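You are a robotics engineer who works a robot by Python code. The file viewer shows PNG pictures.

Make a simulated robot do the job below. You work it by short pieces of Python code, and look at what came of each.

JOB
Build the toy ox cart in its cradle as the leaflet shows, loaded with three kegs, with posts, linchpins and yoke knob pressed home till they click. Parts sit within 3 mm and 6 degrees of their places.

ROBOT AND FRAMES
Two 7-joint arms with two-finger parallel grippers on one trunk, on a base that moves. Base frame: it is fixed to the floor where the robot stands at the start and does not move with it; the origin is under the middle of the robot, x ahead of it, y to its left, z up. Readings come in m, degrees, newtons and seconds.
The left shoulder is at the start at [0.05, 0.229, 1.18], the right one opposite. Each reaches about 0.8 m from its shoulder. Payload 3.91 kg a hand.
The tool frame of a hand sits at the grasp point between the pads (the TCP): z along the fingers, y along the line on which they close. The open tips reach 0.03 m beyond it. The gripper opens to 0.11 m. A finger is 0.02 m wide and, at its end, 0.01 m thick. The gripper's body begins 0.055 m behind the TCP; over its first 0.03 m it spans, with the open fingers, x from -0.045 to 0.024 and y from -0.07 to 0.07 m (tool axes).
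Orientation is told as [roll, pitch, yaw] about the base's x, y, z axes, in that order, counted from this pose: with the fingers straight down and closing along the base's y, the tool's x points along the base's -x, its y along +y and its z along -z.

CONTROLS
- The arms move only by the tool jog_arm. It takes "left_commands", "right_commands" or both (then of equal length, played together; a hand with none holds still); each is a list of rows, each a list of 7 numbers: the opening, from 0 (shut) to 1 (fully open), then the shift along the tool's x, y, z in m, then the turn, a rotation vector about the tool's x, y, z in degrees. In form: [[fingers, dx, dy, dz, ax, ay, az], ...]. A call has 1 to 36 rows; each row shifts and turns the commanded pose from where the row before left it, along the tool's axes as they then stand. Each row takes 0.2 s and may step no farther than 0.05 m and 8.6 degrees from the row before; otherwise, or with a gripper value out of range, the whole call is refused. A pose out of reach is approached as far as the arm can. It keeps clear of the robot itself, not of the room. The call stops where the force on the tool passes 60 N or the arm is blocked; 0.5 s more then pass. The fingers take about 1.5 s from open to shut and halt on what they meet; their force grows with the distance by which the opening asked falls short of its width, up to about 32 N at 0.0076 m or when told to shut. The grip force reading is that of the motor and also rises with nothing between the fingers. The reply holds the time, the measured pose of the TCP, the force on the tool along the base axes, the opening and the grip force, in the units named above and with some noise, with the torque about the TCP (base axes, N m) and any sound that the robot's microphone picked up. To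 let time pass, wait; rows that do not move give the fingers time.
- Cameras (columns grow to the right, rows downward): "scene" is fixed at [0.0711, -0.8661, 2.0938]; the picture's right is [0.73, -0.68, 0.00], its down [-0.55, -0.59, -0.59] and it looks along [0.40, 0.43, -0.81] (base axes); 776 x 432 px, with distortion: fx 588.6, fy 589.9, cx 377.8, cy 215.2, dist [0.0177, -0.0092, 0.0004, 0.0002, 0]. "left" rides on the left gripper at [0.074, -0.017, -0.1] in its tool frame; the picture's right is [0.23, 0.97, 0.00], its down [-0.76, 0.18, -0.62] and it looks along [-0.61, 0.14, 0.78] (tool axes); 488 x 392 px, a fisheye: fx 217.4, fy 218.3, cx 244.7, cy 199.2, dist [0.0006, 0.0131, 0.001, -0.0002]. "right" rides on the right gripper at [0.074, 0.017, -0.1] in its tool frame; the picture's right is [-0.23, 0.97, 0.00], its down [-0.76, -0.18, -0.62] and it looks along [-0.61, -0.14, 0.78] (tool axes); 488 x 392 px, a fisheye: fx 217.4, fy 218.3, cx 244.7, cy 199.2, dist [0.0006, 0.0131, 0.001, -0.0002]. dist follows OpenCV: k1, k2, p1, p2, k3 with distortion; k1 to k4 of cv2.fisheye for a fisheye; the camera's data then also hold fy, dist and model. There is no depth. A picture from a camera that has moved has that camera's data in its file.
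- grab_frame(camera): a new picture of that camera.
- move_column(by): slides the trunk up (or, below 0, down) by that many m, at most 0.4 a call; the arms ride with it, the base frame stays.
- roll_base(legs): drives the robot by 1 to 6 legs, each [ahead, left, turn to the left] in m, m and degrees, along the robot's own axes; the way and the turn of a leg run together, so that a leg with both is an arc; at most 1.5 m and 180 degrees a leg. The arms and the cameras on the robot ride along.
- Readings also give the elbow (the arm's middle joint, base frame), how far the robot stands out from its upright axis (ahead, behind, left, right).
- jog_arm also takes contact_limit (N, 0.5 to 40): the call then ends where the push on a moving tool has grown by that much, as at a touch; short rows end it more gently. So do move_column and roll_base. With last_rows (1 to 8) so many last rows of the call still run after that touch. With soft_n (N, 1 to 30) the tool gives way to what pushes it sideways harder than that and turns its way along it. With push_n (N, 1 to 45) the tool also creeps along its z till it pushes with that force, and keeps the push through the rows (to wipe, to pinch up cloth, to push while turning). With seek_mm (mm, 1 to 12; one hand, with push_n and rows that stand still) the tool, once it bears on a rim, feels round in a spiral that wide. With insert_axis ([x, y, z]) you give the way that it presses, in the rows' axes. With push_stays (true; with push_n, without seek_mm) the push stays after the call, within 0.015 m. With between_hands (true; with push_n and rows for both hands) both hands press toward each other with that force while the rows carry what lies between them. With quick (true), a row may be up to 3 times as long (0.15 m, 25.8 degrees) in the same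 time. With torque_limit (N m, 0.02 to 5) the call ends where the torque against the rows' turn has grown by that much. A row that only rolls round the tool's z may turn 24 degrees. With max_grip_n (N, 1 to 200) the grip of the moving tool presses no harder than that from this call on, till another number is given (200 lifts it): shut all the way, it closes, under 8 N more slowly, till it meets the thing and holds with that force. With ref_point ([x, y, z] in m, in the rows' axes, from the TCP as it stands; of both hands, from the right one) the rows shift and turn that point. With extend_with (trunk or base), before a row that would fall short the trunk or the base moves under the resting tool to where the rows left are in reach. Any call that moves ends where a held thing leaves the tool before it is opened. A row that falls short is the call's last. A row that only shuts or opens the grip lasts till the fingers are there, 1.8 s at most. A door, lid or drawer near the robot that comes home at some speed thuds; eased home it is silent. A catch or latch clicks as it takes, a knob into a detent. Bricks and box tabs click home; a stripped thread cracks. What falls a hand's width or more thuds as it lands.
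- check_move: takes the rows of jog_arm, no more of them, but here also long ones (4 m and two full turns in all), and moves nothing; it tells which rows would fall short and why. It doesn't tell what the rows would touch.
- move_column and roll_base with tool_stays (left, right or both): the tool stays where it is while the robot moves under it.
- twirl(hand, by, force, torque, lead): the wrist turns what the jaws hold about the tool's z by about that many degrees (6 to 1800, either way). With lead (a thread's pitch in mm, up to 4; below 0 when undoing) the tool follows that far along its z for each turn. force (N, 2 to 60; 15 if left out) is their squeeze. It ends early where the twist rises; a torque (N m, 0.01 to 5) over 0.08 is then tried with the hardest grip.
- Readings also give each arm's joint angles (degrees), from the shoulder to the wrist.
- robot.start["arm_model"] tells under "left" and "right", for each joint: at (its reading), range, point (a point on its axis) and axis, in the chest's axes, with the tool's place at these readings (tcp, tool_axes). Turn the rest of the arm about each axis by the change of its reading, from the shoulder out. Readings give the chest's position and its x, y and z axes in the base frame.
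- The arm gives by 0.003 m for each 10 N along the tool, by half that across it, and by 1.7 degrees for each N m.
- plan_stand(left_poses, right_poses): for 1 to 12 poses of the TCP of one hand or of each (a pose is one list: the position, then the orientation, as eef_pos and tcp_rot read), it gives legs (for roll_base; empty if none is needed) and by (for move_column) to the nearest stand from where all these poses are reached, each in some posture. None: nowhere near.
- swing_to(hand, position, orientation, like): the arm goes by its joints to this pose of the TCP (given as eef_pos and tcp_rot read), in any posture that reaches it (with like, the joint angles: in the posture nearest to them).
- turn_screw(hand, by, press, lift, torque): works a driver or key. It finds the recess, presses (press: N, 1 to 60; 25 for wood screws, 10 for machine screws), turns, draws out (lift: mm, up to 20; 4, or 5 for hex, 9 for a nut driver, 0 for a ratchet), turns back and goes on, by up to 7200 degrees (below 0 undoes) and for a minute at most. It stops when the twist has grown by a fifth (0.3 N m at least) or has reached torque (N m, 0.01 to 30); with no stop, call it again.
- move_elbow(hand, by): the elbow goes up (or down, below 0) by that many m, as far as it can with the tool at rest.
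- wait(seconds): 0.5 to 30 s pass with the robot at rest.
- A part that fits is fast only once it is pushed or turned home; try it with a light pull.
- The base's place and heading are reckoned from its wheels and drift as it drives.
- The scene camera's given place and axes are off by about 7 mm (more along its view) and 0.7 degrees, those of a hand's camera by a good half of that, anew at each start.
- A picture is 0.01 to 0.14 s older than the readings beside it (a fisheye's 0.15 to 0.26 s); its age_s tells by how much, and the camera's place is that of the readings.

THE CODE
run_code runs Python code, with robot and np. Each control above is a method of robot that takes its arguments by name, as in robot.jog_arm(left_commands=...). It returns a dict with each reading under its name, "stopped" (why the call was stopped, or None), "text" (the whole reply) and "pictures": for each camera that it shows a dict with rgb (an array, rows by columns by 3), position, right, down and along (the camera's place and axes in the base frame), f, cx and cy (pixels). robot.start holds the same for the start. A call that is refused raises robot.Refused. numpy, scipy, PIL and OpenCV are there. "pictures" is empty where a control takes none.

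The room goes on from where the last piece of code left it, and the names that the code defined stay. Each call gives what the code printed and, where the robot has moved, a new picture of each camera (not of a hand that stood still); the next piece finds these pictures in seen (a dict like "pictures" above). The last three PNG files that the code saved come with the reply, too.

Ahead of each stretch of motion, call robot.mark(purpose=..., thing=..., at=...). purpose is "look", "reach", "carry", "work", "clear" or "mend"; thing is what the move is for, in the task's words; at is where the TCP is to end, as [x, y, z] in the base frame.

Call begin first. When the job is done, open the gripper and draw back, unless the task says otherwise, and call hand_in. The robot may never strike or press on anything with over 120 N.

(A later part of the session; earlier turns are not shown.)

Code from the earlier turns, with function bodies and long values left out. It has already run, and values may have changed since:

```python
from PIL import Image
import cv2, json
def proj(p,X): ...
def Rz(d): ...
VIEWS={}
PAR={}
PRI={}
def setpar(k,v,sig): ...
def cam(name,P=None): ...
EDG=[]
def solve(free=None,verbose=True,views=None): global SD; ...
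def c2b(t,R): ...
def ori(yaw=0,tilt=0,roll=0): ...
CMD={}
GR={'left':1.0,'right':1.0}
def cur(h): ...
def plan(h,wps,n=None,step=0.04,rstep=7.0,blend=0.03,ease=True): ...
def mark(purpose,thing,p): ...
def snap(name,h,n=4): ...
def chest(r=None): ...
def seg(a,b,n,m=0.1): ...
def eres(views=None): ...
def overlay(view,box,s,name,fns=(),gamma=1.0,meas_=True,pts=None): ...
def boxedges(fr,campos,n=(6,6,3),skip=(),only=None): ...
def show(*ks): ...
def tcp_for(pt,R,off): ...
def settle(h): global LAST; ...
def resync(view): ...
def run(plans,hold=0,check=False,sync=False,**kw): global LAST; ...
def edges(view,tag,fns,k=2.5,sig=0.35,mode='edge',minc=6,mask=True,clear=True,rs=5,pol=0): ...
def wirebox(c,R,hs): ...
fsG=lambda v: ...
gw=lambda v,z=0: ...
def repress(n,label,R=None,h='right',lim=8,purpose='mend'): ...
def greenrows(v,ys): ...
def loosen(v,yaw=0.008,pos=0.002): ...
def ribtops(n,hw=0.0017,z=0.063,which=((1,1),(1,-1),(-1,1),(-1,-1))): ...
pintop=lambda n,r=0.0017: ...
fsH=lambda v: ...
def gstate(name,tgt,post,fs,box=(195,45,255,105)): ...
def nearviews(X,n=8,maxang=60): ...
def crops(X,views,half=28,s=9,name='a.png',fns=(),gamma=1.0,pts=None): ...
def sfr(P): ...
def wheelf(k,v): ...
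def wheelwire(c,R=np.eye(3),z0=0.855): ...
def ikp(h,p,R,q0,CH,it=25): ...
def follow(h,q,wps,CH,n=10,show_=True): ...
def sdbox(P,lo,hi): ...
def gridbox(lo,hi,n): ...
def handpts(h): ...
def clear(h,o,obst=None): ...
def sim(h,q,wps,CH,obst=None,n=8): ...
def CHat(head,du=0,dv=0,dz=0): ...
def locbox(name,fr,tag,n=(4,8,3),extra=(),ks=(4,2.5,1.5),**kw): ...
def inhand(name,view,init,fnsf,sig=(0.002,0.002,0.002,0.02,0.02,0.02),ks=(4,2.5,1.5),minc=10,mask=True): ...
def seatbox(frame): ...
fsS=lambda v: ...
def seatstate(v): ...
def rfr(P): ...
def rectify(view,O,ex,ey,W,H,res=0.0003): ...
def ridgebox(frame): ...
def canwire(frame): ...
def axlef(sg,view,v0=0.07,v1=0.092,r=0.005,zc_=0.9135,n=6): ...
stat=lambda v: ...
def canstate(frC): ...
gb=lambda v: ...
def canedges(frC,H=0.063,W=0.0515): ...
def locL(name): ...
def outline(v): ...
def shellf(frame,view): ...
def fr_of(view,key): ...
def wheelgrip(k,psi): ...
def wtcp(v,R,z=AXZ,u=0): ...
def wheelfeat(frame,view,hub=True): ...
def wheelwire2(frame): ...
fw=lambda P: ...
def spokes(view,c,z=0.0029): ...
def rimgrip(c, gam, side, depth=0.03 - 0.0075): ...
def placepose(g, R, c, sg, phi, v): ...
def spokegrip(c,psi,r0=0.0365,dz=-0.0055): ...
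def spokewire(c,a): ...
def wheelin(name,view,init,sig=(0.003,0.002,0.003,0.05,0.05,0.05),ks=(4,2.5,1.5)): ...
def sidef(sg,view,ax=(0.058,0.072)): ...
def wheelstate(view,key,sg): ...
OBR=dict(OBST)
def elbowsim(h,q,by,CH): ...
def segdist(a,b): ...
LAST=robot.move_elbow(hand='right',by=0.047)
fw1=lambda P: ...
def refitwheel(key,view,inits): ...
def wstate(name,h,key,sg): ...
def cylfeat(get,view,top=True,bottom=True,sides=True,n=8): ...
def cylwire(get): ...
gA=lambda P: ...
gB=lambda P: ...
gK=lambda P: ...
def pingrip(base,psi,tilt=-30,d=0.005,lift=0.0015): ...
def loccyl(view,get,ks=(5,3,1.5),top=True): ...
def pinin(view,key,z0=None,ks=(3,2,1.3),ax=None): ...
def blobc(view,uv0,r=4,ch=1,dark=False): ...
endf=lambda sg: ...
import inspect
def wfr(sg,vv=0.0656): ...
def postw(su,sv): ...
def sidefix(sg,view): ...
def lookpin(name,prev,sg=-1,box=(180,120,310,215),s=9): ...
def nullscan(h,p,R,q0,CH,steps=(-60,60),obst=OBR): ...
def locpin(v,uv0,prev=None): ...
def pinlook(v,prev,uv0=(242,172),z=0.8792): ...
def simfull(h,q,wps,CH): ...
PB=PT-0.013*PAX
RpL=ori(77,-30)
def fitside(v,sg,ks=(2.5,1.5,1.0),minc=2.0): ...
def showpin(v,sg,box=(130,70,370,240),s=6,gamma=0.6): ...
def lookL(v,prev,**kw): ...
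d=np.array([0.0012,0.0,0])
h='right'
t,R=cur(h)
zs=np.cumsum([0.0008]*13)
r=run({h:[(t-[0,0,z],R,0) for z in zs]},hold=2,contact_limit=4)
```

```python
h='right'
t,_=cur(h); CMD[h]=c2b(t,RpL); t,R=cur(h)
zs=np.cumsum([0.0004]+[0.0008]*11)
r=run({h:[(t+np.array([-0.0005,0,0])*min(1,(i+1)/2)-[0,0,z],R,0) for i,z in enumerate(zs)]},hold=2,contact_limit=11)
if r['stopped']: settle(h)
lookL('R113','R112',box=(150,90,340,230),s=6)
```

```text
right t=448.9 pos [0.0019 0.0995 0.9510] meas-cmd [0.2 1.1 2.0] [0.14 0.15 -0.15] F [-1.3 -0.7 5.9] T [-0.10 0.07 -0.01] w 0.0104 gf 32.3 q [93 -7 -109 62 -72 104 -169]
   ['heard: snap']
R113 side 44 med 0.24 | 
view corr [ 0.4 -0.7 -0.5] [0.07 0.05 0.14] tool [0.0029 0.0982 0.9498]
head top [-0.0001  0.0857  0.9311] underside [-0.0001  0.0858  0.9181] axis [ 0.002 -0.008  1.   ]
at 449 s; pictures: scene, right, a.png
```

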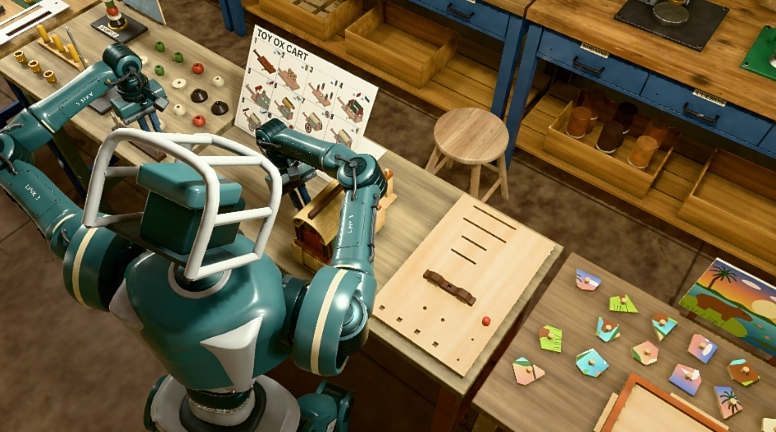

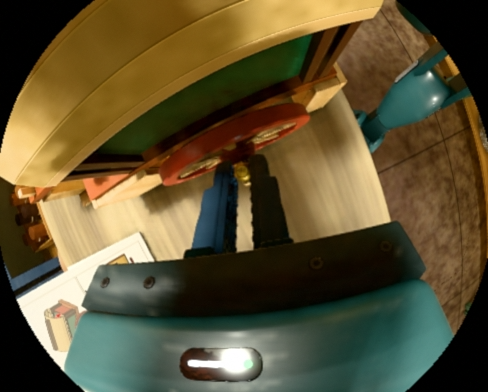

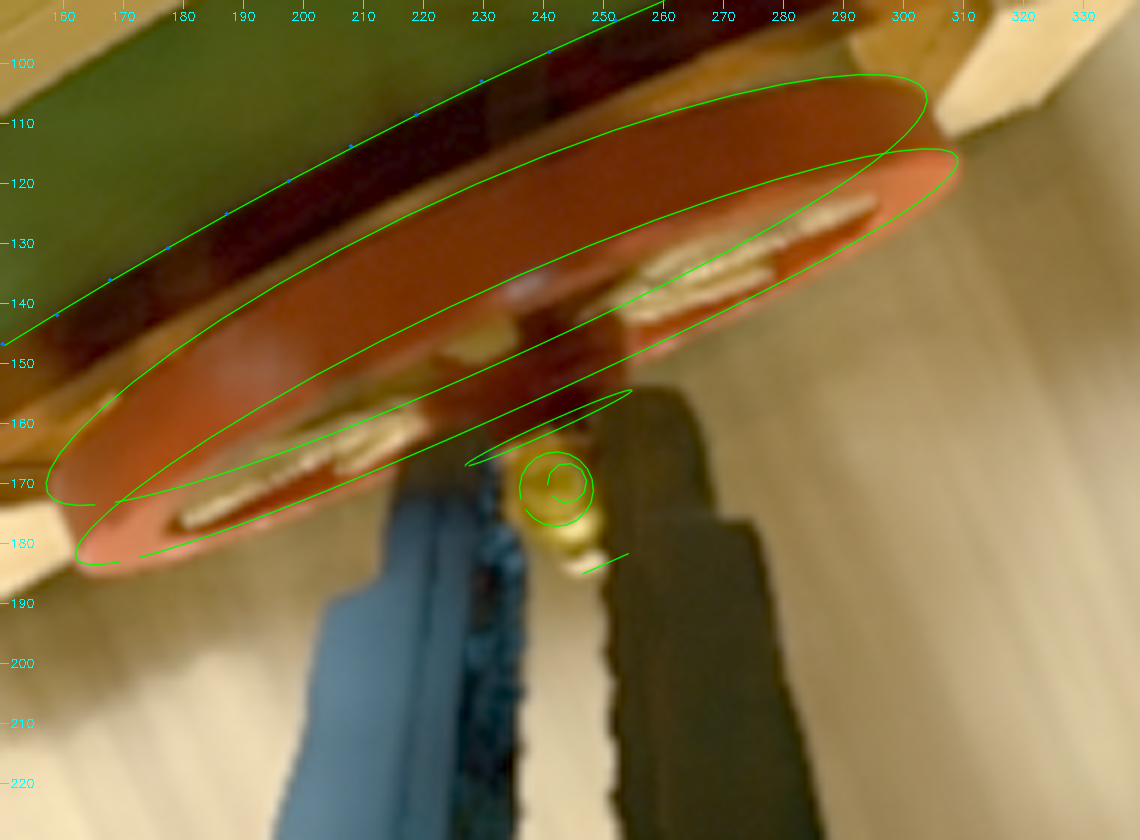

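```python
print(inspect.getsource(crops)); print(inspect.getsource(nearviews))
Y=np.array([0.0654,-0.2966,0.880])
nv=nearviews(Y,14); print(nv)
PG=np.array([0.2138,0,0.9545]); print(nearviews(PG,14))
crops(Y,['R104','R105','R78','R79','R82','R91'],0.085,3,'a.png')
```

```text
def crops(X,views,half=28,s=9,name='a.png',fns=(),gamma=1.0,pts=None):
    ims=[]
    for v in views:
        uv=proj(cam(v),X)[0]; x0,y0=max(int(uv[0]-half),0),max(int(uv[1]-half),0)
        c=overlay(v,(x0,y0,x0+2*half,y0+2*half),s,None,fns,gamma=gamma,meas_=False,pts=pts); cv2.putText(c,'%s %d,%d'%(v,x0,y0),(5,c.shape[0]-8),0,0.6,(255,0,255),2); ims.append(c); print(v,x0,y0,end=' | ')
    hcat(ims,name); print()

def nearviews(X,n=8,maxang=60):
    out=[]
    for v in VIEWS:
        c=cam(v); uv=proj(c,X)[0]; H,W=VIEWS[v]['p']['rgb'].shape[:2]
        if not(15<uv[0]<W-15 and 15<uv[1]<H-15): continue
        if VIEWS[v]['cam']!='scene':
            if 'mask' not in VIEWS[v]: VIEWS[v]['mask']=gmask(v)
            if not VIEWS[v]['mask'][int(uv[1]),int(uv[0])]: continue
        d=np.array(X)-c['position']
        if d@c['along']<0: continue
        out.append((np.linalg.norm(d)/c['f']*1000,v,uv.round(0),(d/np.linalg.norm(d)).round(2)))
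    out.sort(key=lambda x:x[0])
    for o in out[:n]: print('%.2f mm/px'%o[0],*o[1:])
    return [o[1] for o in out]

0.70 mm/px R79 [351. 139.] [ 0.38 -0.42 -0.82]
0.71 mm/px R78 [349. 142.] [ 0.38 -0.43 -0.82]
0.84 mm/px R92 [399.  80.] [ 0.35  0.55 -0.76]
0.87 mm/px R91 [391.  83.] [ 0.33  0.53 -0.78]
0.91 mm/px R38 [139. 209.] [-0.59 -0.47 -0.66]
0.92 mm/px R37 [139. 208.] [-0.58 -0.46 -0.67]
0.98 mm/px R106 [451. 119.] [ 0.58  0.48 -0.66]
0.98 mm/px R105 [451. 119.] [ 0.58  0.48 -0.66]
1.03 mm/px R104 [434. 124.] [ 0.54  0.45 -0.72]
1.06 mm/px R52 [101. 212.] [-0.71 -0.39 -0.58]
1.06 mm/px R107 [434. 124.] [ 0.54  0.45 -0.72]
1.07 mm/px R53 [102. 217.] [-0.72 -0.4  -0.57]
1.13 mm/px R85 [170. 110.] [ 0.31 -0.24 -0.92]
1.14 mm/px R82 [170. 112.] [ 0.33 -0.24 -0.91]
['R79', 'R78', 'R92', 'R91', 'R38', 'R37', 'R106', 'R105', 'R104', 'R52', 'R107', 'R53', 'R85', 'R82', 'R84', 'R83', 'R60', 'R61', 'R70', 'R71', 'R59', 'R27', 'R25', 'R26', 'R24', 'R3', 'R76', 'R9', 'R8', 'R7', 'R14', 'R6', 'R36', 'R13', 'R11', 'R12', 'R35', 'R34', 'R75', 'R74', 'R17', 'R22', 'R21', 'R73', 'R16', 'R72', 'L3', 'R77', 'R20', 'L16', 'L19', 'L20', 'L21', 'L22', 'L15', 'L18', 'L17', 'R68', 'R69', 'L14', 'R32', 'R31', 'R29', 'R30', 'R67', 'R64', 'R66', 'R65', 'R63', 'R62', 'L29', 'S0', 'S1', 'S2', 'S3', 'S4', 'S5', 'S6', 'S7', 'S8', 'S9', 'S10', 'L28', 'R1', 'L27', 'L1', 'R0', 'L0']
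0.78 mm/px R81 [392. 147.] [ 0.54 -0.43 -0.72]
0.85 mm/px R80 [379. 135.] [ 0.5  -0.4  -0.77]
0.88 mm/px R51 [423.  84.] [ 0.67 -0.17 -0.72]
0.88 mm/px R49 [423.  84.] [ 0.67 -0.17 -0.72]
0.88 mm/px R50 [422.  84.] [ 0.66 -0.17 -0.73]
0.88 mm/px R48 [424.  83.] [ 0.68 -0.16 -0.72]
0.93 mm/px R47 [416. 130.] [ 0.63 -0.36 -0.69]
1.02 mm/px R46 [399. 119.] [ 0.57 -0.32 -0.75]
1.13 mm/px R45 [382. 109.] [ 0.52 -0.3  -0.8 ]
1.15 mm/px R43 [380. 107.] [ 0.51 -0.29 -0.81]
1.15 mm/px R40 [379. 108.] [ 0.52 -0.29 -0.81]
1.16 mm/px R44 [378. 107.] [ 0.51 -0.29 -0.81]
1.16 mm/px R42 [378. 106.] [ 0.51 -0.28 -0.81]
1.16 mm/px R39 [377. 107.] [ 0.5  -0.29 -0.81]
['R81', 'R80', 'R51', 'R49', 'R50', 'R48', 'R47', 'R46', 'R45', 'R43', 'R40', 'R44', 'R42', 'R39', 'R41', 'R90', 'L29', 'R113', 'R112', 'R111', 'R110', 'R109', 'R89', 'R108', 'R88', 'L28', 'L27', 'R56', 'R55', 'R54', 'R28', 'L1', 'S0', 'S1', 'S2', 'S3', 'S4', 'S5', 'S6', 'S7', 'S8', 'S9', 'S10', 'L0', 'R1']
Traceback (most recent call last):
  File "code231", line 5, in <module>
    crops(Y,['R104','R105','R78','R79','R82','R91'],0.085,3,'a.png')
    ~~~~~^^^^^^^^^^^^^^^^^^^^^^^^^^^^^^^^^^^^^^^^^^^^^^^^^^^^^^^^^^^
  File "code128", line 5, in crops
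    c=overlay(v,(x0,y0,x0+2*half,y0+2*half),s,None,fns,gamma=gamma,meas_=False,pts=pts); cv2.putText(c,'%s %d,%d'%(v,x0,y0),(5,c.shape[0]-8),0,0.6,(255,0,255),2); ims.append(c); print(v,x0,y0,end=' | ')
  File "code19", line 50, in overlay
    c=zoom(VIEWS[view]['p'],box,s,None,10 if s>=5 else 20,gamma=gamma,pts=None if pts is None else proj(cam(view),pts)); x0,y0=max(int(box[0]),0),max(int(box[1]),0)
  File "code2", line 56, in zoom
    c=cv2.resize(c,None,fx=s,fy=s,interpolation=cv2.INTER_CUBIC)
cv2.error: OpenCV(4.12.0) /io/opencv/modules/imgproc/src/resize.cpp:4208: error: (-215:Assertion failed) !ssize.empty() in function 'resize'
at 449 s; pictures: none, as the robot has not moved
```

```python
crops(Y,['R79','R91','R105'],72,4,'a.png',gamma=0.7)
crops(PG,['R81','R80','R51'],32,9,'b.png',gamma=0.9)
print([k for k in VIEWS if k.startswith('L')])
# best leaflet views
for X in [np.array([0.17,0.2,0.88])]:
    nearviews(X,8)
```

```text
R79 279 66 | R91 319 10 | R105 379 47 | 
R81 360 115 | R80 346 103 | R51 390 52 | 
['L0', 'L1', 'L2', 'L3', 'L4', 'L5', 'L6', 'L7', 'L8', 'L9', 'L10', 'L11', 'L12', 'L13', 'L14', 'L15', 'L16', 'L17', 'L18', 'L19', 'L20', 'L21', 'L22', 'L23', 'L24', 'L25', 'L26', 'L27', 'L28', 'L29', 'L30']
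0.83 mm/px L12 [144. 124.] [ 0.37  0.36 -0.86]
0.83 mm/px L13 [139. 121.] [ 0.39  0.35 -0.85]
1.14 mm/px L28 [ 53. 248.] [ 0.62  0.04 -0.78]
1.14 mm/px L27 [ 55. 241.] [ 0.62  0.01 -0.79]
1.17 mm/px L29 [ 41. 296.] [ 0.61  0.23 -0.76]
1.41 mm/px R22 [378. 183.] [ 0.57  0.46 -0.68]
1.41 mm/px R21 [378. 183.] [ 0.57  0.46 -0.68]
1.47 mm/px R20 [373. 176.] [ 0.55  0.45 -0.71]
at 449 s; pictures: a.png, b.png
```

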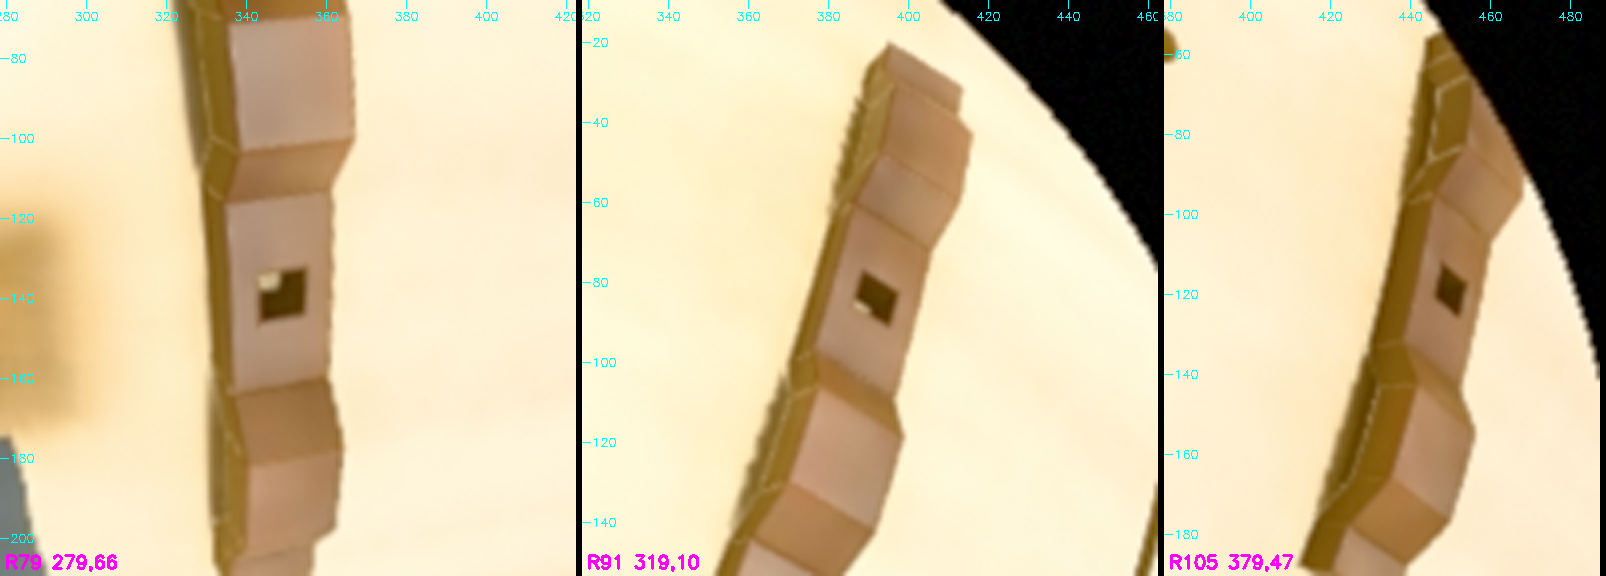

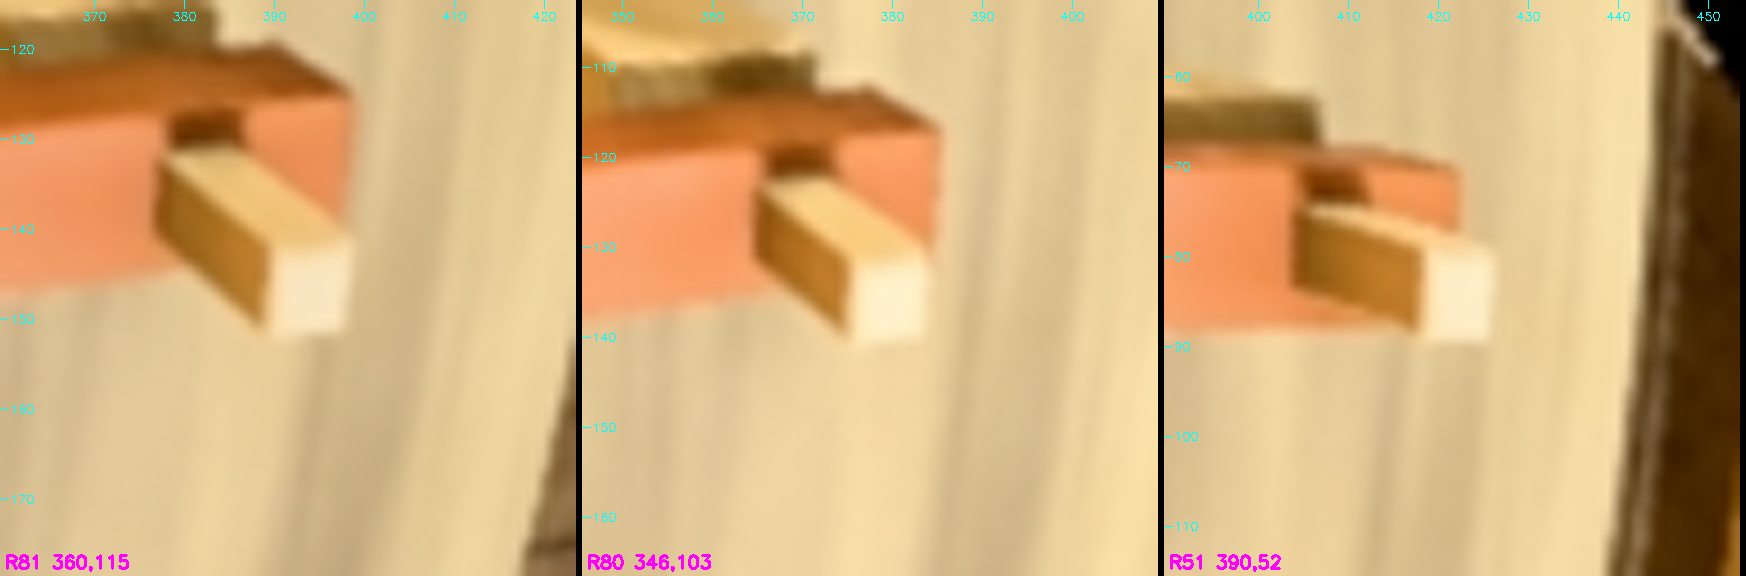

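```python
def rect_leaf(v,u0=0.158,lean=31,v0=0.09,v1=0.53,hh=0.33,s=3200,h0=0):
    e2=np.array([np.sin(np.radians(lean)),0,np.cos(np.radians(lean))])
    vv=np.arange(v1,v0,-1/s); hs=np.arange(hh,h0,-1/s)
    X=np.array([u0,0,0.852])+hs[:,None,None]*e2+vv[None,:,None]*np.array([0,1,0])
    uv=proj(cam(v),X.reshape(-1,3)).reshape(len(hs),len(vv),2).astype(np.float32)
    return cv2.remap(VIEWS[v]['p']['rgb'],uv[...,0],uv[...,1],cv2.INTER_CUBIC)
Image.fromarray(np.vstack([rect_leaf('L12',hh=0.13),rect_leaf('S10',hh=0.13),rect_leaf('L28',hh=0.13)])).save('a.png')
```

```text
at 449 s; pictures: a.png
```

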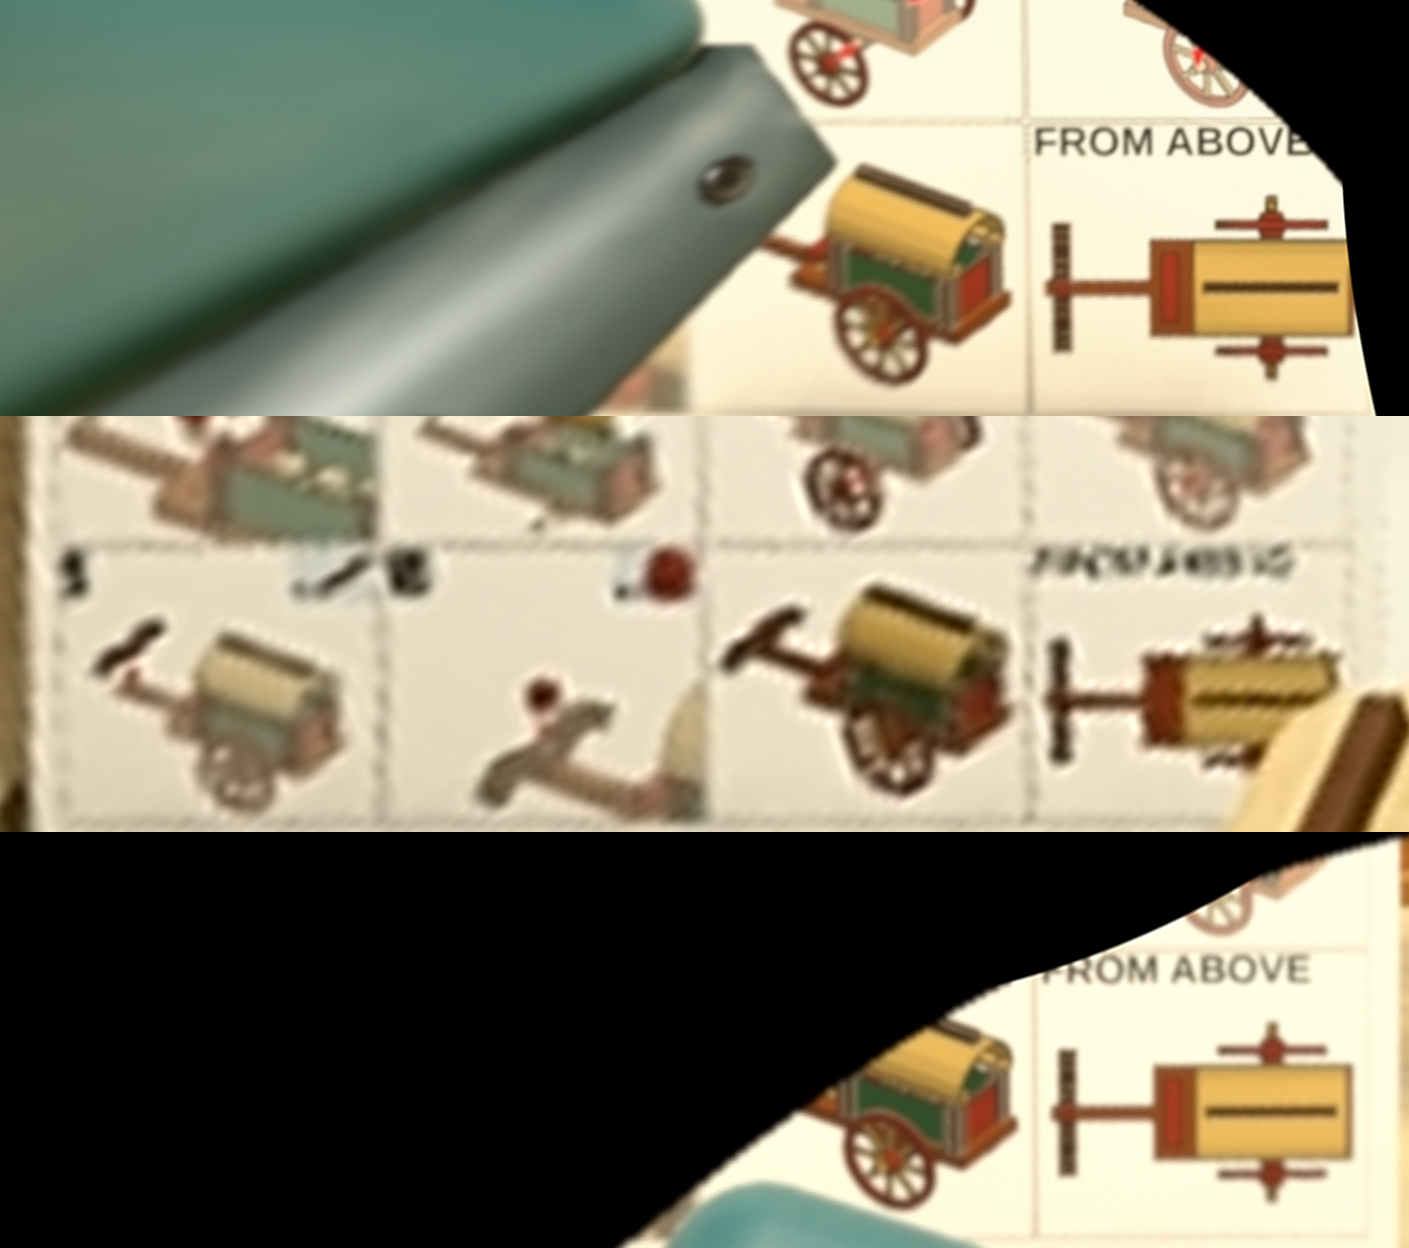

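```python
setpar('yk',[0.0654,-0.2966,0.0],[0.004,0.004,0.05])
setpar('ykd',[0.009,0.0128,0.0185,0.0044],[0.002,0.002,0.003,0.001])  # half width, thickness, half flat, half hole
def ykfr(P): return np.r_[P['yk'][:2],0.8672],Rz(np.degrees(P['yk'][2]))
def yokefeat(fr,view,bottom=True,flat=True,hole=True,sides=(1,-1)):
    t,R=fr(PAR); c=R.T@(cam(view)['position']-t)
    def S(f,n,m=0.15):
        def g(P):
            t,R=fr(P); a,b=f(*P['ykd']); return seg(a,b,n,m)@R.T+t
        return g
    out=[S(lambda w,th,L,a,s=s:([s*w,-L,th],[s*w,L,th]),8,0.1) for s in sides]
    if flat: out+=[S(lambda w,th,L,a,s=s:([-w,s*L,th],[w,s*L,th]),5) for s in (1,-1)]
    if hole:
        out+=[S(lambda w,th,L,a,s=s:([s*a,-a,th],[s*a,a,th]),4,0.22) for s in (1,-1)]+[S(lambda w,th,L,a,s=s:([-a,s*a,th],[a,s*a,th]),4,0.22) for s in (1,-1)]
    if bottom and abs(c[0])>0.03: out+=[S(lambda w,th,L,a,s=np.sign(c[0]):([s*w,-L,0],[s*w,L,0]),8,0.1)]
    return out
vs=['R79','R78','R91','R92','R38','R104','R105','R82']
for v in vs: print(v,np.round(PAR['view_'+v][:3]*1000,1),[e[5] for e in EDG if e[0]==v],np.round(PRI['view_'+v][1][:3]*1000,1))
ims=[]
for v in vs:
    uv=proj(cam(v),Y)[0]; ims.append(overlay(v,(int(uv[0])-30,int(uv[1])-35,int(uv[0])+30,int(uv[1])+35),6,None,yokefeat(ykfr,v),gamma=0.7,meas_=False))
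Image.fromarray(np.vstack([np.hstack(ims[:4]),np.hstack(ims[4:])])).save('a.png')
```

```text
R79 [0. 0. 0.] ['h_seat'] [1. 1. 1.]
R78 [0.3 0.1 0.5] ['seat'] [2. 2. 1.]
R91 [0.3 0.5 0.4] ['t'] [3. 3. 1.]
R92 [-0.2  1.2  1.2] ['t'] [3. 3. 1.]
R38 [-1.3 -2.5 -0.8] ['boards', 'seat'] [1. 1. 1.]
R104 [0.  2.3 0. ] [] [4. 4. 1.]
R105 [-0.7  1.5  0. ] [] [1. 1. 1.]
R82 [0. 0. 0.] ['pinB', 'knob'] [1. 1. 1.]
at 449 s; pictures: a.png
```

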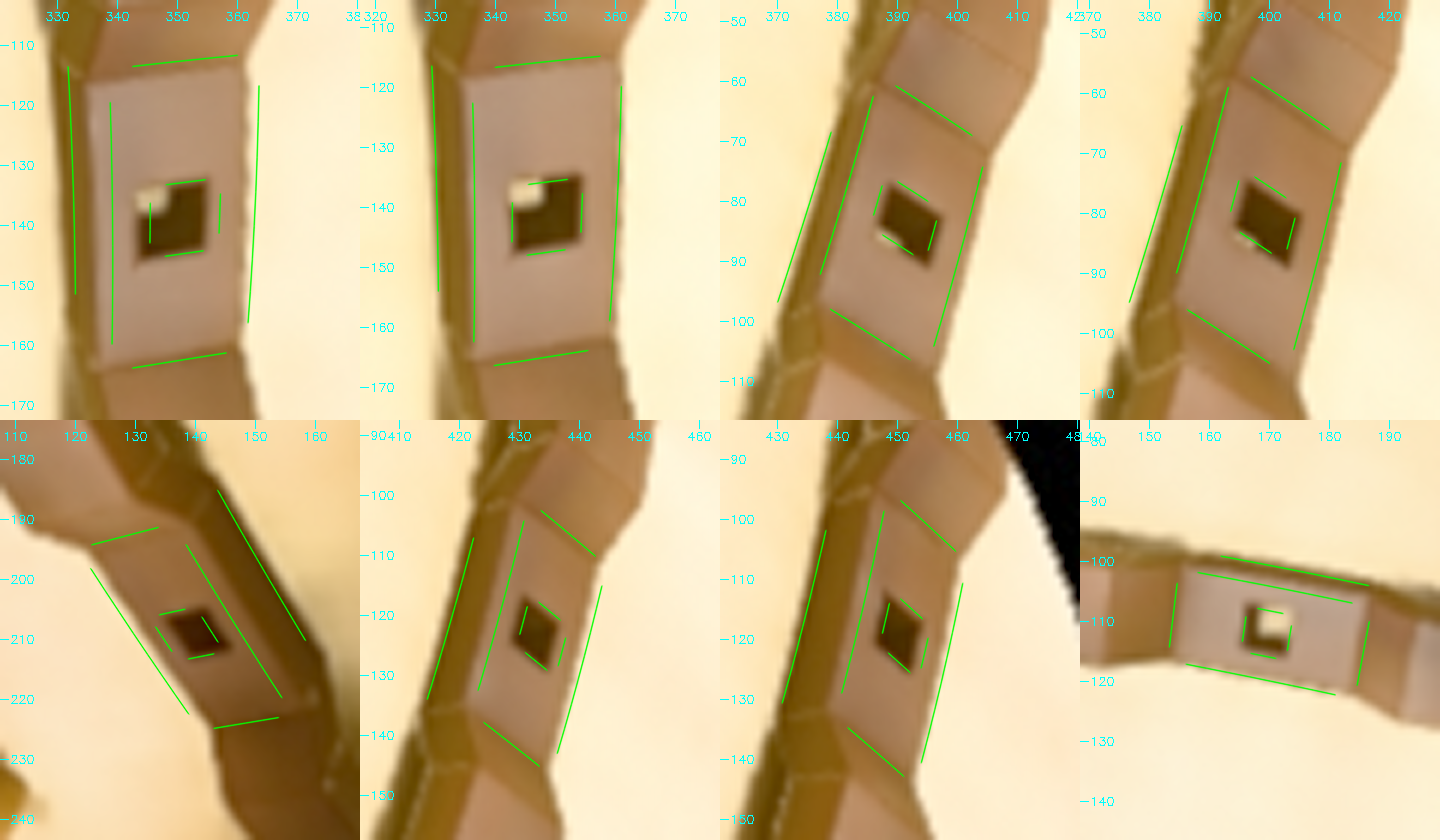

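```python
vs=['R79','R78','R91','R92','R38','R104','R105','R82']
saveE=list(EDG); EDG[:]=[e for e in EDG if e[0] not in vs]
saveV={v:(PAR['view_'+v].copy(),PRI['view_'+v]) for v in vs}
for v in vs: PRI['view_'+v]=(PAR['view_'+v].copy(),np.array([0.002,0.002,0.001,0.002,0.002,0.003]))
for k in (3.0,2.0,1.3,1.0):
    for v in vs: edges(v,'yoke',yokefeat(ykfr,v),k=k,sig=0.35,minc=4,mask=False)
    solve(free=['yk','ykd']+['view_'+v for v in vs],views=vs,verbose=False)
eres(vs); show('yk','ykd'); print(np.degrees(PAR['yk'][2]))
for v in vs: print(v,np.round(PAR['view_'+v][:3]*1000,1),end='; ')
ims=[]
for v in vs:
    uv=proj(cam(v),Y)[0]; ims.append(overlay(v,(int(uv[0])-30,int(uv[1])-35,int(uv[0])+30,int(uv[1])+35),6,None,yokefeat(ykfr,v),gamma=0.7,meas_=False))
Image.fromarray(np.vstack([np.hstack(ims[:4]),np.hstack(ims[4:])])).save('a.png')
# peg
setpar('peg',[0.2138,0.0],[0.003,0.002]); setpar('pegd',[0.0036,0.9545,0.931,0.0075,0.229],[0.001,0.002,0.004,0.002,0.004]) # half size, top z, pole top z, pole half width, pole end u
def pegfr(P): d=P['pegd']; return np.r_[P['peg'],(d[1]+d[2])/2],np.eye(3),np.array([d[0],d[0],(d[1]-d[2])/2])
def polef(u0=0.135): return [lambda P,s=s:seg([u0,P['peg'][1]+s*P['pegd'][3],P['pegd'][2]],[0.2,P['peg'][1]+s*P['pegd'][3],P['pegd'][2]],8,0) for s in (1,-1)]
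vp=['R81','R80','R51','R47','R45','R90','L29','R113']
ims=[]
for v in vp:
    uv=proj(cam(v),PG-[0.005,0,0.012])[0]; ims.append(overlay(v,(int(uv[0])-25,int(uv[1])-25,int(uv[0])+25,int(uv[1])+25),8,None,boxedges(pegfr,cam(v)['position'])+polef(),gamma=0.9,meas_=False))
Image.fromarray(np.vstack([np.hstack(ims[:4]),np.hstack(ims[4:])])).save('b.png')
```

```text
R79 yoke 49 med 0.08 | R78 yoke 49 med 0.08 | R91 yoke 47 med 0.11 | R92 yoke 47 med 0.09 | R38 yoke 46 med 0.14 | R104 yoke 50 med 0.08 | R105 yoke 49 med 0.08 | R82 yoke 50 med 0.08 | 
yk [ 0.0655 -0.2969  0.0221] sd [0.7 0.7 2.8]
ykd [0.0097 0.012  0.0173 0.0044] sd [0.  0.1 0.1 0. ]
1.2679707991294855
R79 [ 1.4  0.1 -0.2]; R78 [ 0.2 -0.4 -0.2]; R91 [-0.5  0.8 -0.1]; R92 [-1.1  1.6  0.7]; R38 [-2.  -1.2  0. ]; R104 [0.5 1.5 0.7]; R105 [-0.5  0.8  0.6]; R82 [ 0.4 -0.  -0.2];
at 449 s; pictures: a.png, b.png
```

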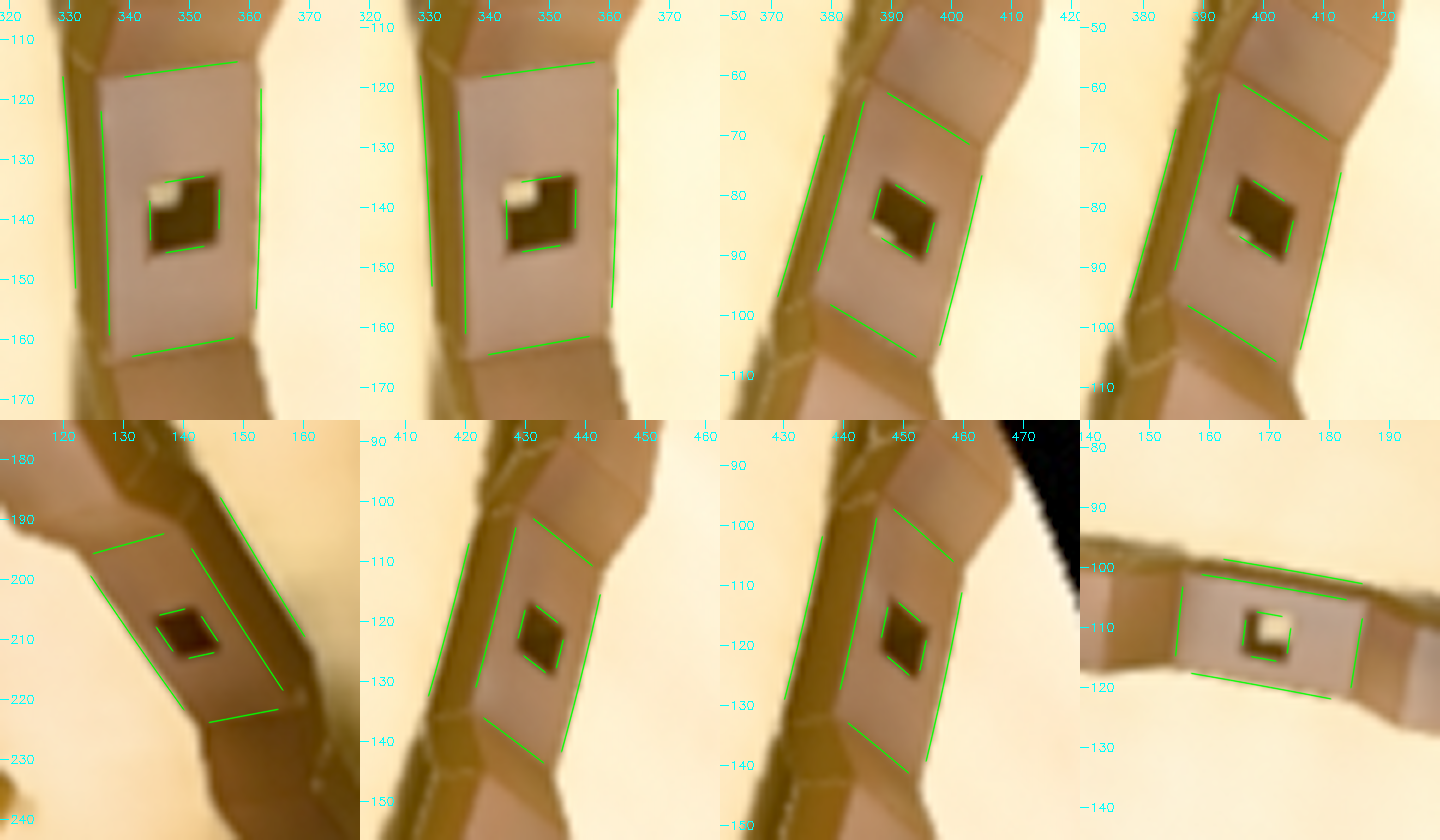

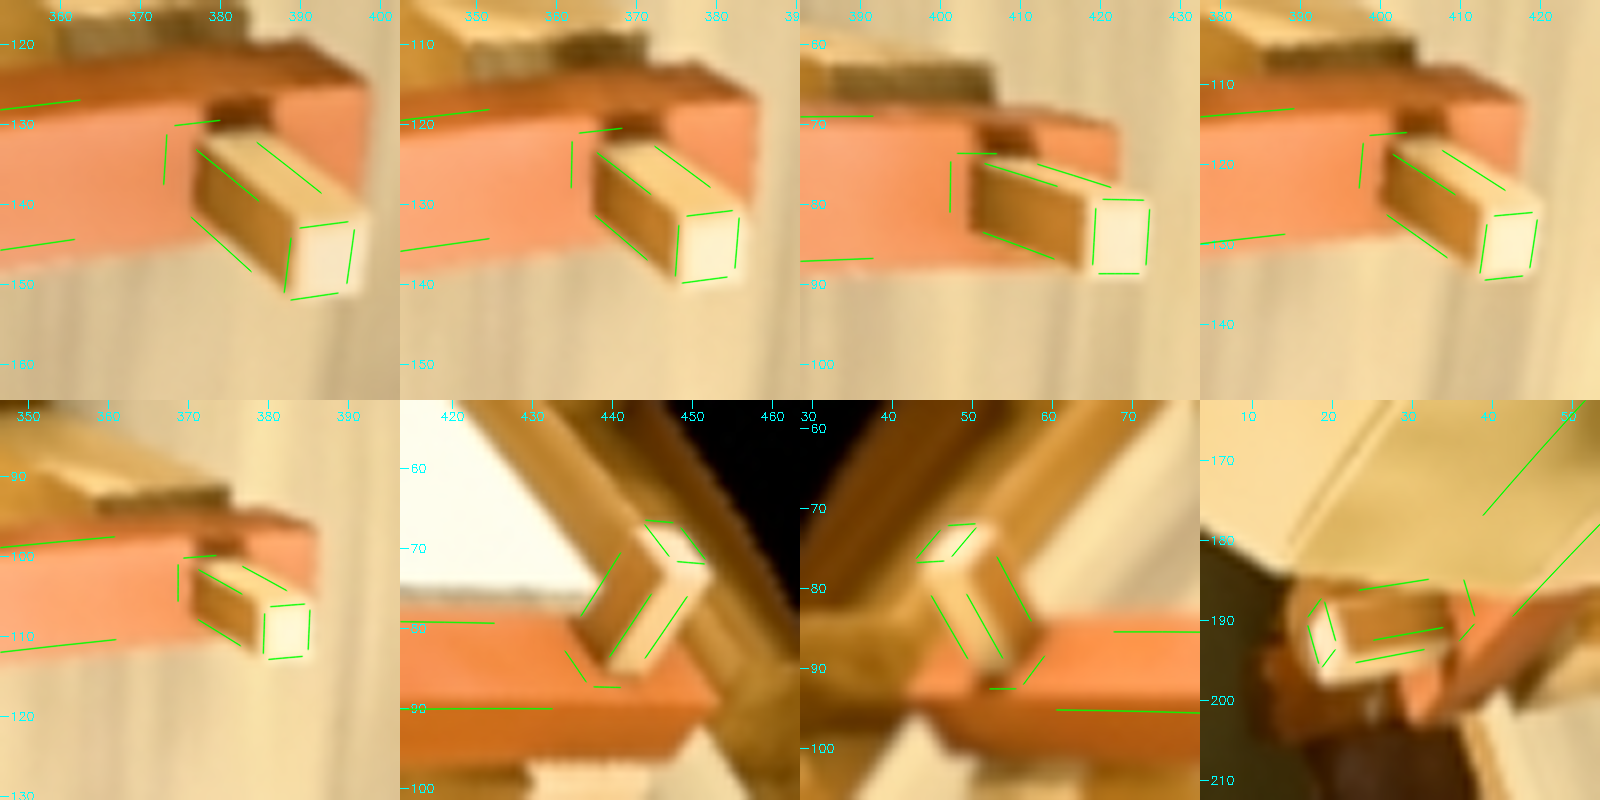

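```python
setpar('pegd',[0.0038,0.9545,0.9345,0.008,0.229],[0.001,0.002,0.004,0.002,0.004])
vp2=['R81','R80','R51','R47','R45','R90','L29']
EDG[:]=[e for e in EDG if e[0] not in vp2]
for v in vp2: PRI['view_'+v]=(PAR['view_'+v].copy(),np.array([0.0012,0.0012,0.0008,0.002,0.002,0.004]))
def pegfeat(v,u0=0.135): return boxedges(pegfr,cam(v)['position'],n=(4,4,5))+polef(u0)
for k in (2.2,1.6,1.2,1.0):
    for v in vp2: edges(v,'peg',pegfeat(v),k=k,sig=0.35,minc=5,mask=False)
    solve(free=['peg','pegd']+['view_'+v for v in vp2],views=vp2,verbose=False)
eres(vp2); show('peg','pegd')
ims=[]
for v in vp:
    uv=proj(cam(v),PG-[0.005,0,0.012])[0]; ims.append(overlay(v,(int(uv[0])-25,int(uv[1])-25,int(uv[0])+25,int(uv[1])+25),8,None,pegfeat(v),gamma=0.9,meas_=False))
Image.fromarray(np.vstack([np.hstack(ims[:4]),np.hstack(ims[4:])])).save('b.png')
crops(np.r_[PAR['knob'],0.875],nearviews(np.r_[PAR['knob'],0.875],5)[:5],22,7,'a.png',gamma=0.7)
```

```text
R81 peg 55 med 0.16 | R80 peg 53 med 0.17 | R51 peg 53 med 0.20 | R47 peg 52 med 0.15 | R45 peg 52 med 0.16 | R90 peg 51 med 0.32 | L29 peg 51 med 0.27 | 
peg [ 0.215  -0.0009] sd [0.8 0.5]
pegd [0.004  0.9528 0.9333 0.0078 0.229 ] sd [0.  0.7 0.8 0.1 4. ]
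0.69 mm/px R92 [317. 214.] [ 0.29 -0.11 -0.95]
1.15 mm/px R4 [182.  34.] [-0.18 -0.2  -0.96]
1.36 mm/px R82 [86. 80.] [ 0.2  -0.59 -0.78]
1.36 mm/px R85 [87. 78.] [ 0.19 -0.59 -0.78]
1.36 mm/px R83 [86. 80.] [ 0.2  -0.59 -0.78]
R92 294 191 | R4 159 12 | R82 63 58 | R85 64 55 | R83 63 57 |
at 449 s; pictures: b.png, a.png
```

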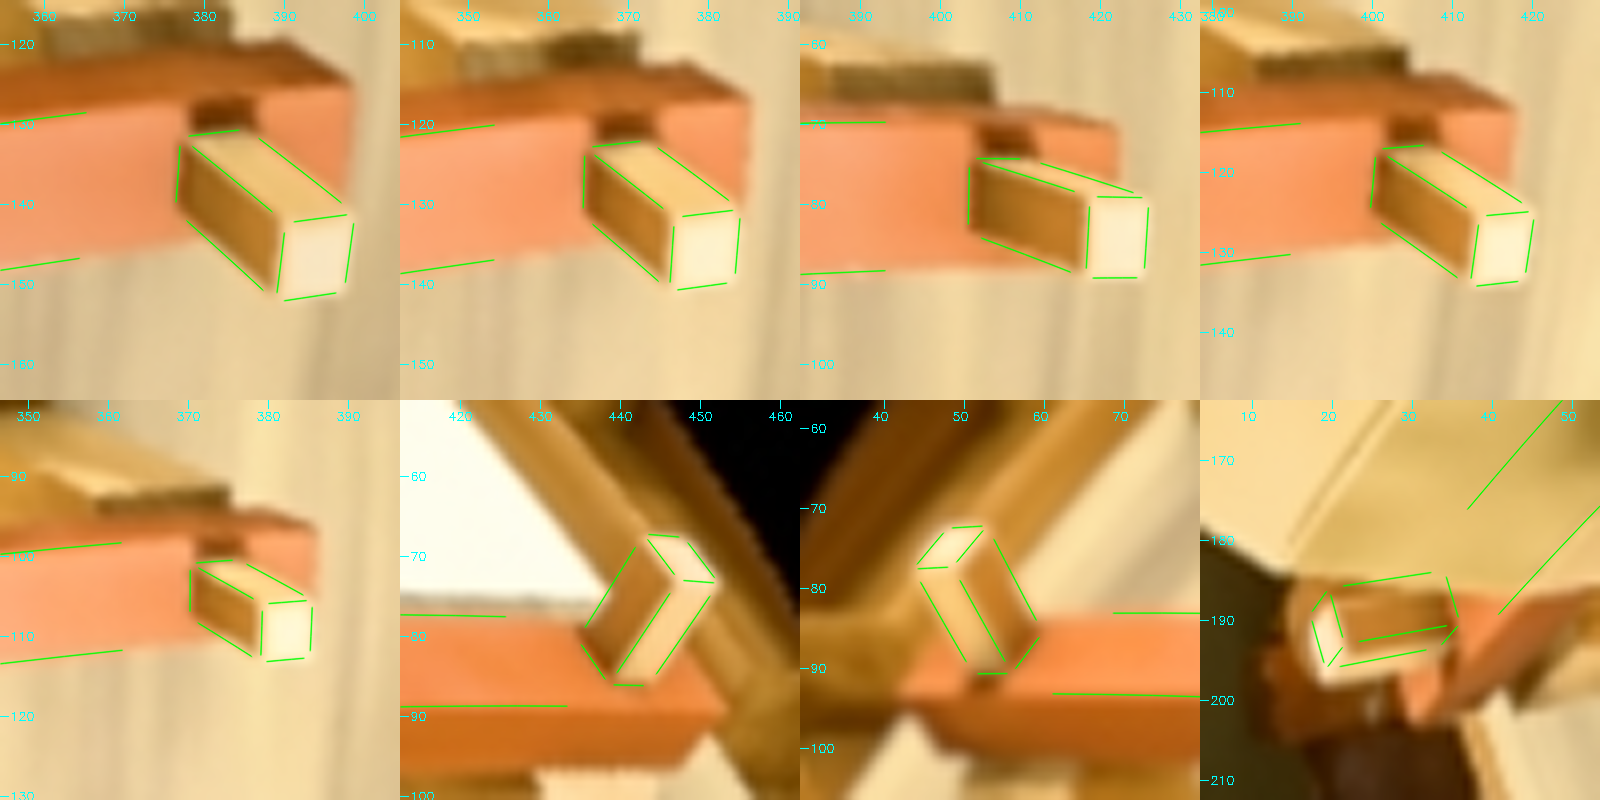

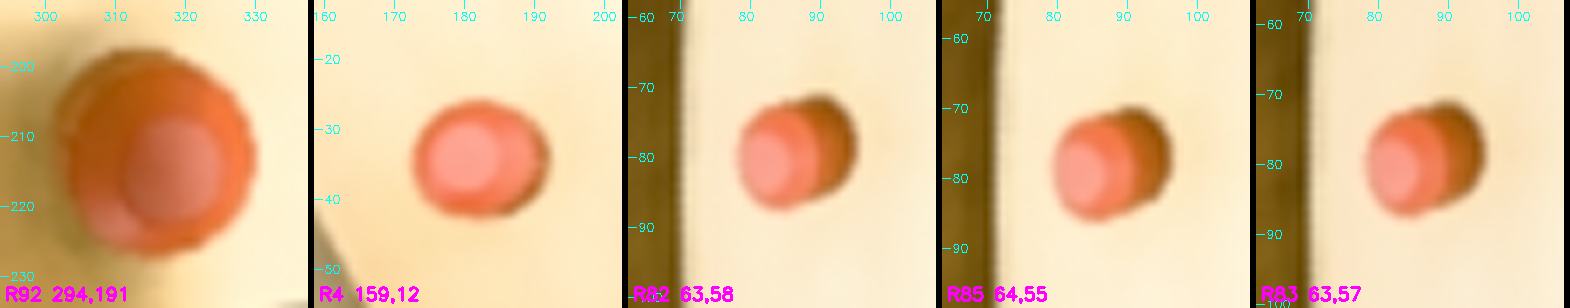

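```python
h='right'
yaw_y=np.degrees(PAR['yk'][2]); ybase=np.r_[PAR['yk'][:2],0.8672]
pgY,RgY=pingrip(ybase,-90+yaw_y,-30,d=0.005,lift=0.0018)
CH=chest(); qR=np.array(LAST['right_joint angles']); t,R=cur(h)
OBR.pop('yoke',None)
wps=[(t+[0.003,0.016,0.02],RpL,'off'),(t+[0.003,0.028,0.09],ori(72,-25),'up'),((-0.005,0.10,1.135),ori(55,-15),'mid2'),((0.0,-0.11,1.135),ori(-10,-15),'mid'),(pgY+[0,0,0.09],ori(-80,-28),'above'),(pgY,RgY,'pick')]
q=simfull(h,qR,wps,CH)
pplace,Rplace=pingrip(np.r_[PAR['peg'],PAR['pegd'][2]],-90,-30,d=0.005,lift=0.0018)
q=simfull(h,q,[(pgY+[0,0,0.07],RgY,'lift'),(pplace+[-0.01,-0.1,0.07],Rplace,'mid'),(pplace+[0,0,0.04],Rplace,'above'),(pplace,Rplace,'place')],CH)
kb=np.r_[PAR['knob'],0.8672]; pgK,RgK=pingrip(kb,-90,-30,d=0.005,lift=0.0018)
q=simfull(h,q,[(pplace+[0,-0.03,0.06],Rplace,'off'),(pgK+[0,0,0.06],RgK,'above'),(pgK,RgK,'knob')],CH)
```

```text
off    [0.005 0.114 0.969] [  94  -10 -108   57  -71  107 -171] err 0.000 clr 0.035 cam/cartlow fore 0.047 tip 0.008 elb [-0.01 -0.08  1.2 ]
up     [0.005 0.126 1.039] [ 101   -8 -102   58  -67  109 -166] err 0.000 clr 0.051 body/cartlow fore 0.066 tip 0.023 elb [-0.01 -0.09  1.24]
mid2   [-0.005  0.1    1.135] [ 112    4  -95   73  -60  106 -144] err 0.000 clr 0.091 body/canopy fore 0.121 tip 0.050 elb [ 0.   -0.16  1.29]
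mid    [ 0.    -0.11   1.135] [ 122   51 -102  112  -52   94  -88] err 0.000 clr 0.111 body/ridge fore 0.194 tip 0.024 elb [-0.02 -0.41  1.29]
above  [ 0.066 -0.308  0.989] [ 114   97 -116  111  -68   77  -67] err 0.000 clr 0.122 body/canopy fore 0.227 tip 0.078 elb [-0.17 -0.56  1.16]
pick   [ 0.066 -0.308  0.899] [ 106   96 -127  110  -70   57  -68] err 0.000 clr 0.057 body/tray fore 0.147 tip -0.006 elb [-0.17 -0.55  1.16]
lift   [ 0.066 -0.308  0.969] [ 112  100 -118  113  -70   70  -62] err 0.000 clr 0.066 body/tray fore 0.155 tip -0.003 elb [-0.19 -0.56  1.16]
mid    [ 0.205 -0.112  1.035] [ 109   54 -114   85  -56   61  -49] err 0.000 clr 0.095 body/cartlow fore 0.195 tip 0.067 elb [-0.01 -0.42  1.24]
above  [ 0.215 -0.012  1.005] [ 103   38 -113   75  -55   55  -44] err 0.000 clr 0.026 body/cartlow fore 0.128 tip 0.084 elb [ 0.03 -0.34  1.23]
place  [ 0.215 -0.012  0.965] [  99   37 -114   74  -56   51  -46] err 0.000 clr 0.020 body/cartlow fore 0.098 tip 0.071 elb [ 0.03 -0.33  1.21]
off    [ 0.215 -0.042  1.025] [ 105   43 -113   78  -55   57  -45] err 0.000 clr 0.020 body/cartlow fore 0.104 tip 0.078 elb [ 0.02 -0.36  1.24]
above  [ 0.044 -0.423  0.959] [ 114  113 -115  103  -70   83  -79] err 0.000 clr 0.066 body/cartlow fore 0.164 tip 0.048 elb [-0.25 -0.57  1.13]
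knob   [ 0.044 -0.423  0.899] [ 113  111 -126  100  -70   73  -85] err 0.000 clr 0.077 body/tray fore 0.164 tip -0.006 elb [-0.25 -0.57  1.13]
at 449 s; pictures: none, as the robot has not moved
```

```python
h='right'
t,R=cur(h); g=GR[h]
mark('clear','linchpin',t+[0,0.028,0.09])
up=np.array([0.0001,0.0002,0.002])
rows=[(t+up*0.6,R,g),(t+up,R,g),(t+up,R,g)]+[(t+up+[0,0,0.0004],R,0.0175/0.11)]*3
r=run({h:rows})
t,R=cur(h)
if r['right_gripper_width']>0.015 and 'pop' not in r['text']:
    mark('reach','yoke',pgY)
    wps=[(t+[0.003,0.015,0.016],ori(76,-30),0.0175),(t+[0.003,0.030,0.09],ori(70,-25),0.02),((-0.005,0.105,1.14),ori(55,-15),0.025),((0.0,-0.11,1.14),ori(-10,-15),0.034),(pgY+[0,0,0.09],ori(-83,-28),0.036),(pgY+[0,0,0.028],RgY,0.036)]
    pl=plan(h,wps,step=0.04,rstep=7.8,blend=0.04); print(len(pl))
    print(min(min(sdbox(np.array([p+R_@[0.0096,0,0.03],p+R_@[-0.0096,0,0.03]]),*b).min() for k,b in OBR.items() if k in('canopy','ridge','cartlow')) for p,R_,g in pl))
    rr=run({h:pl},check=True)
    if 'every row is in reach' in rr['text']:
        r=run({h:pl},hold=3)
        snap('R114',h); loosen('R114',0.006,0.004)
        overlay('R114',(170,90,320,230),7,'a.png',yokefeat(ykfr,'R114'),gamma=0.8)
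```

```text
right t=450.8 pos [0.0021 0.0995 0.9508] meas-cmd [0.3 0.8 -0.6] [0.33 0.10 -0.15] F [0.1 0.1 -0.2] T [0.03 0.01 0.04] w 0.0173 gf 0.2 q [93 -7 -109 63 -72 104 -169]
27
0.02887725882442705
27 rows: every row is in reach
right t=456.9 pos [0.0671 -0.3085 0.9246] meas-cmd [1.3 -0.1 -2.7] [0.40 -0.16 0.18] F [-0.3 0.4 0.0] T [0.01 -0.01 -0.02] w 0.0357 gf 0.1 q [104 98 -119 111 -69 61 -67]
at 457 s; pictures: scene, right, a.png
```

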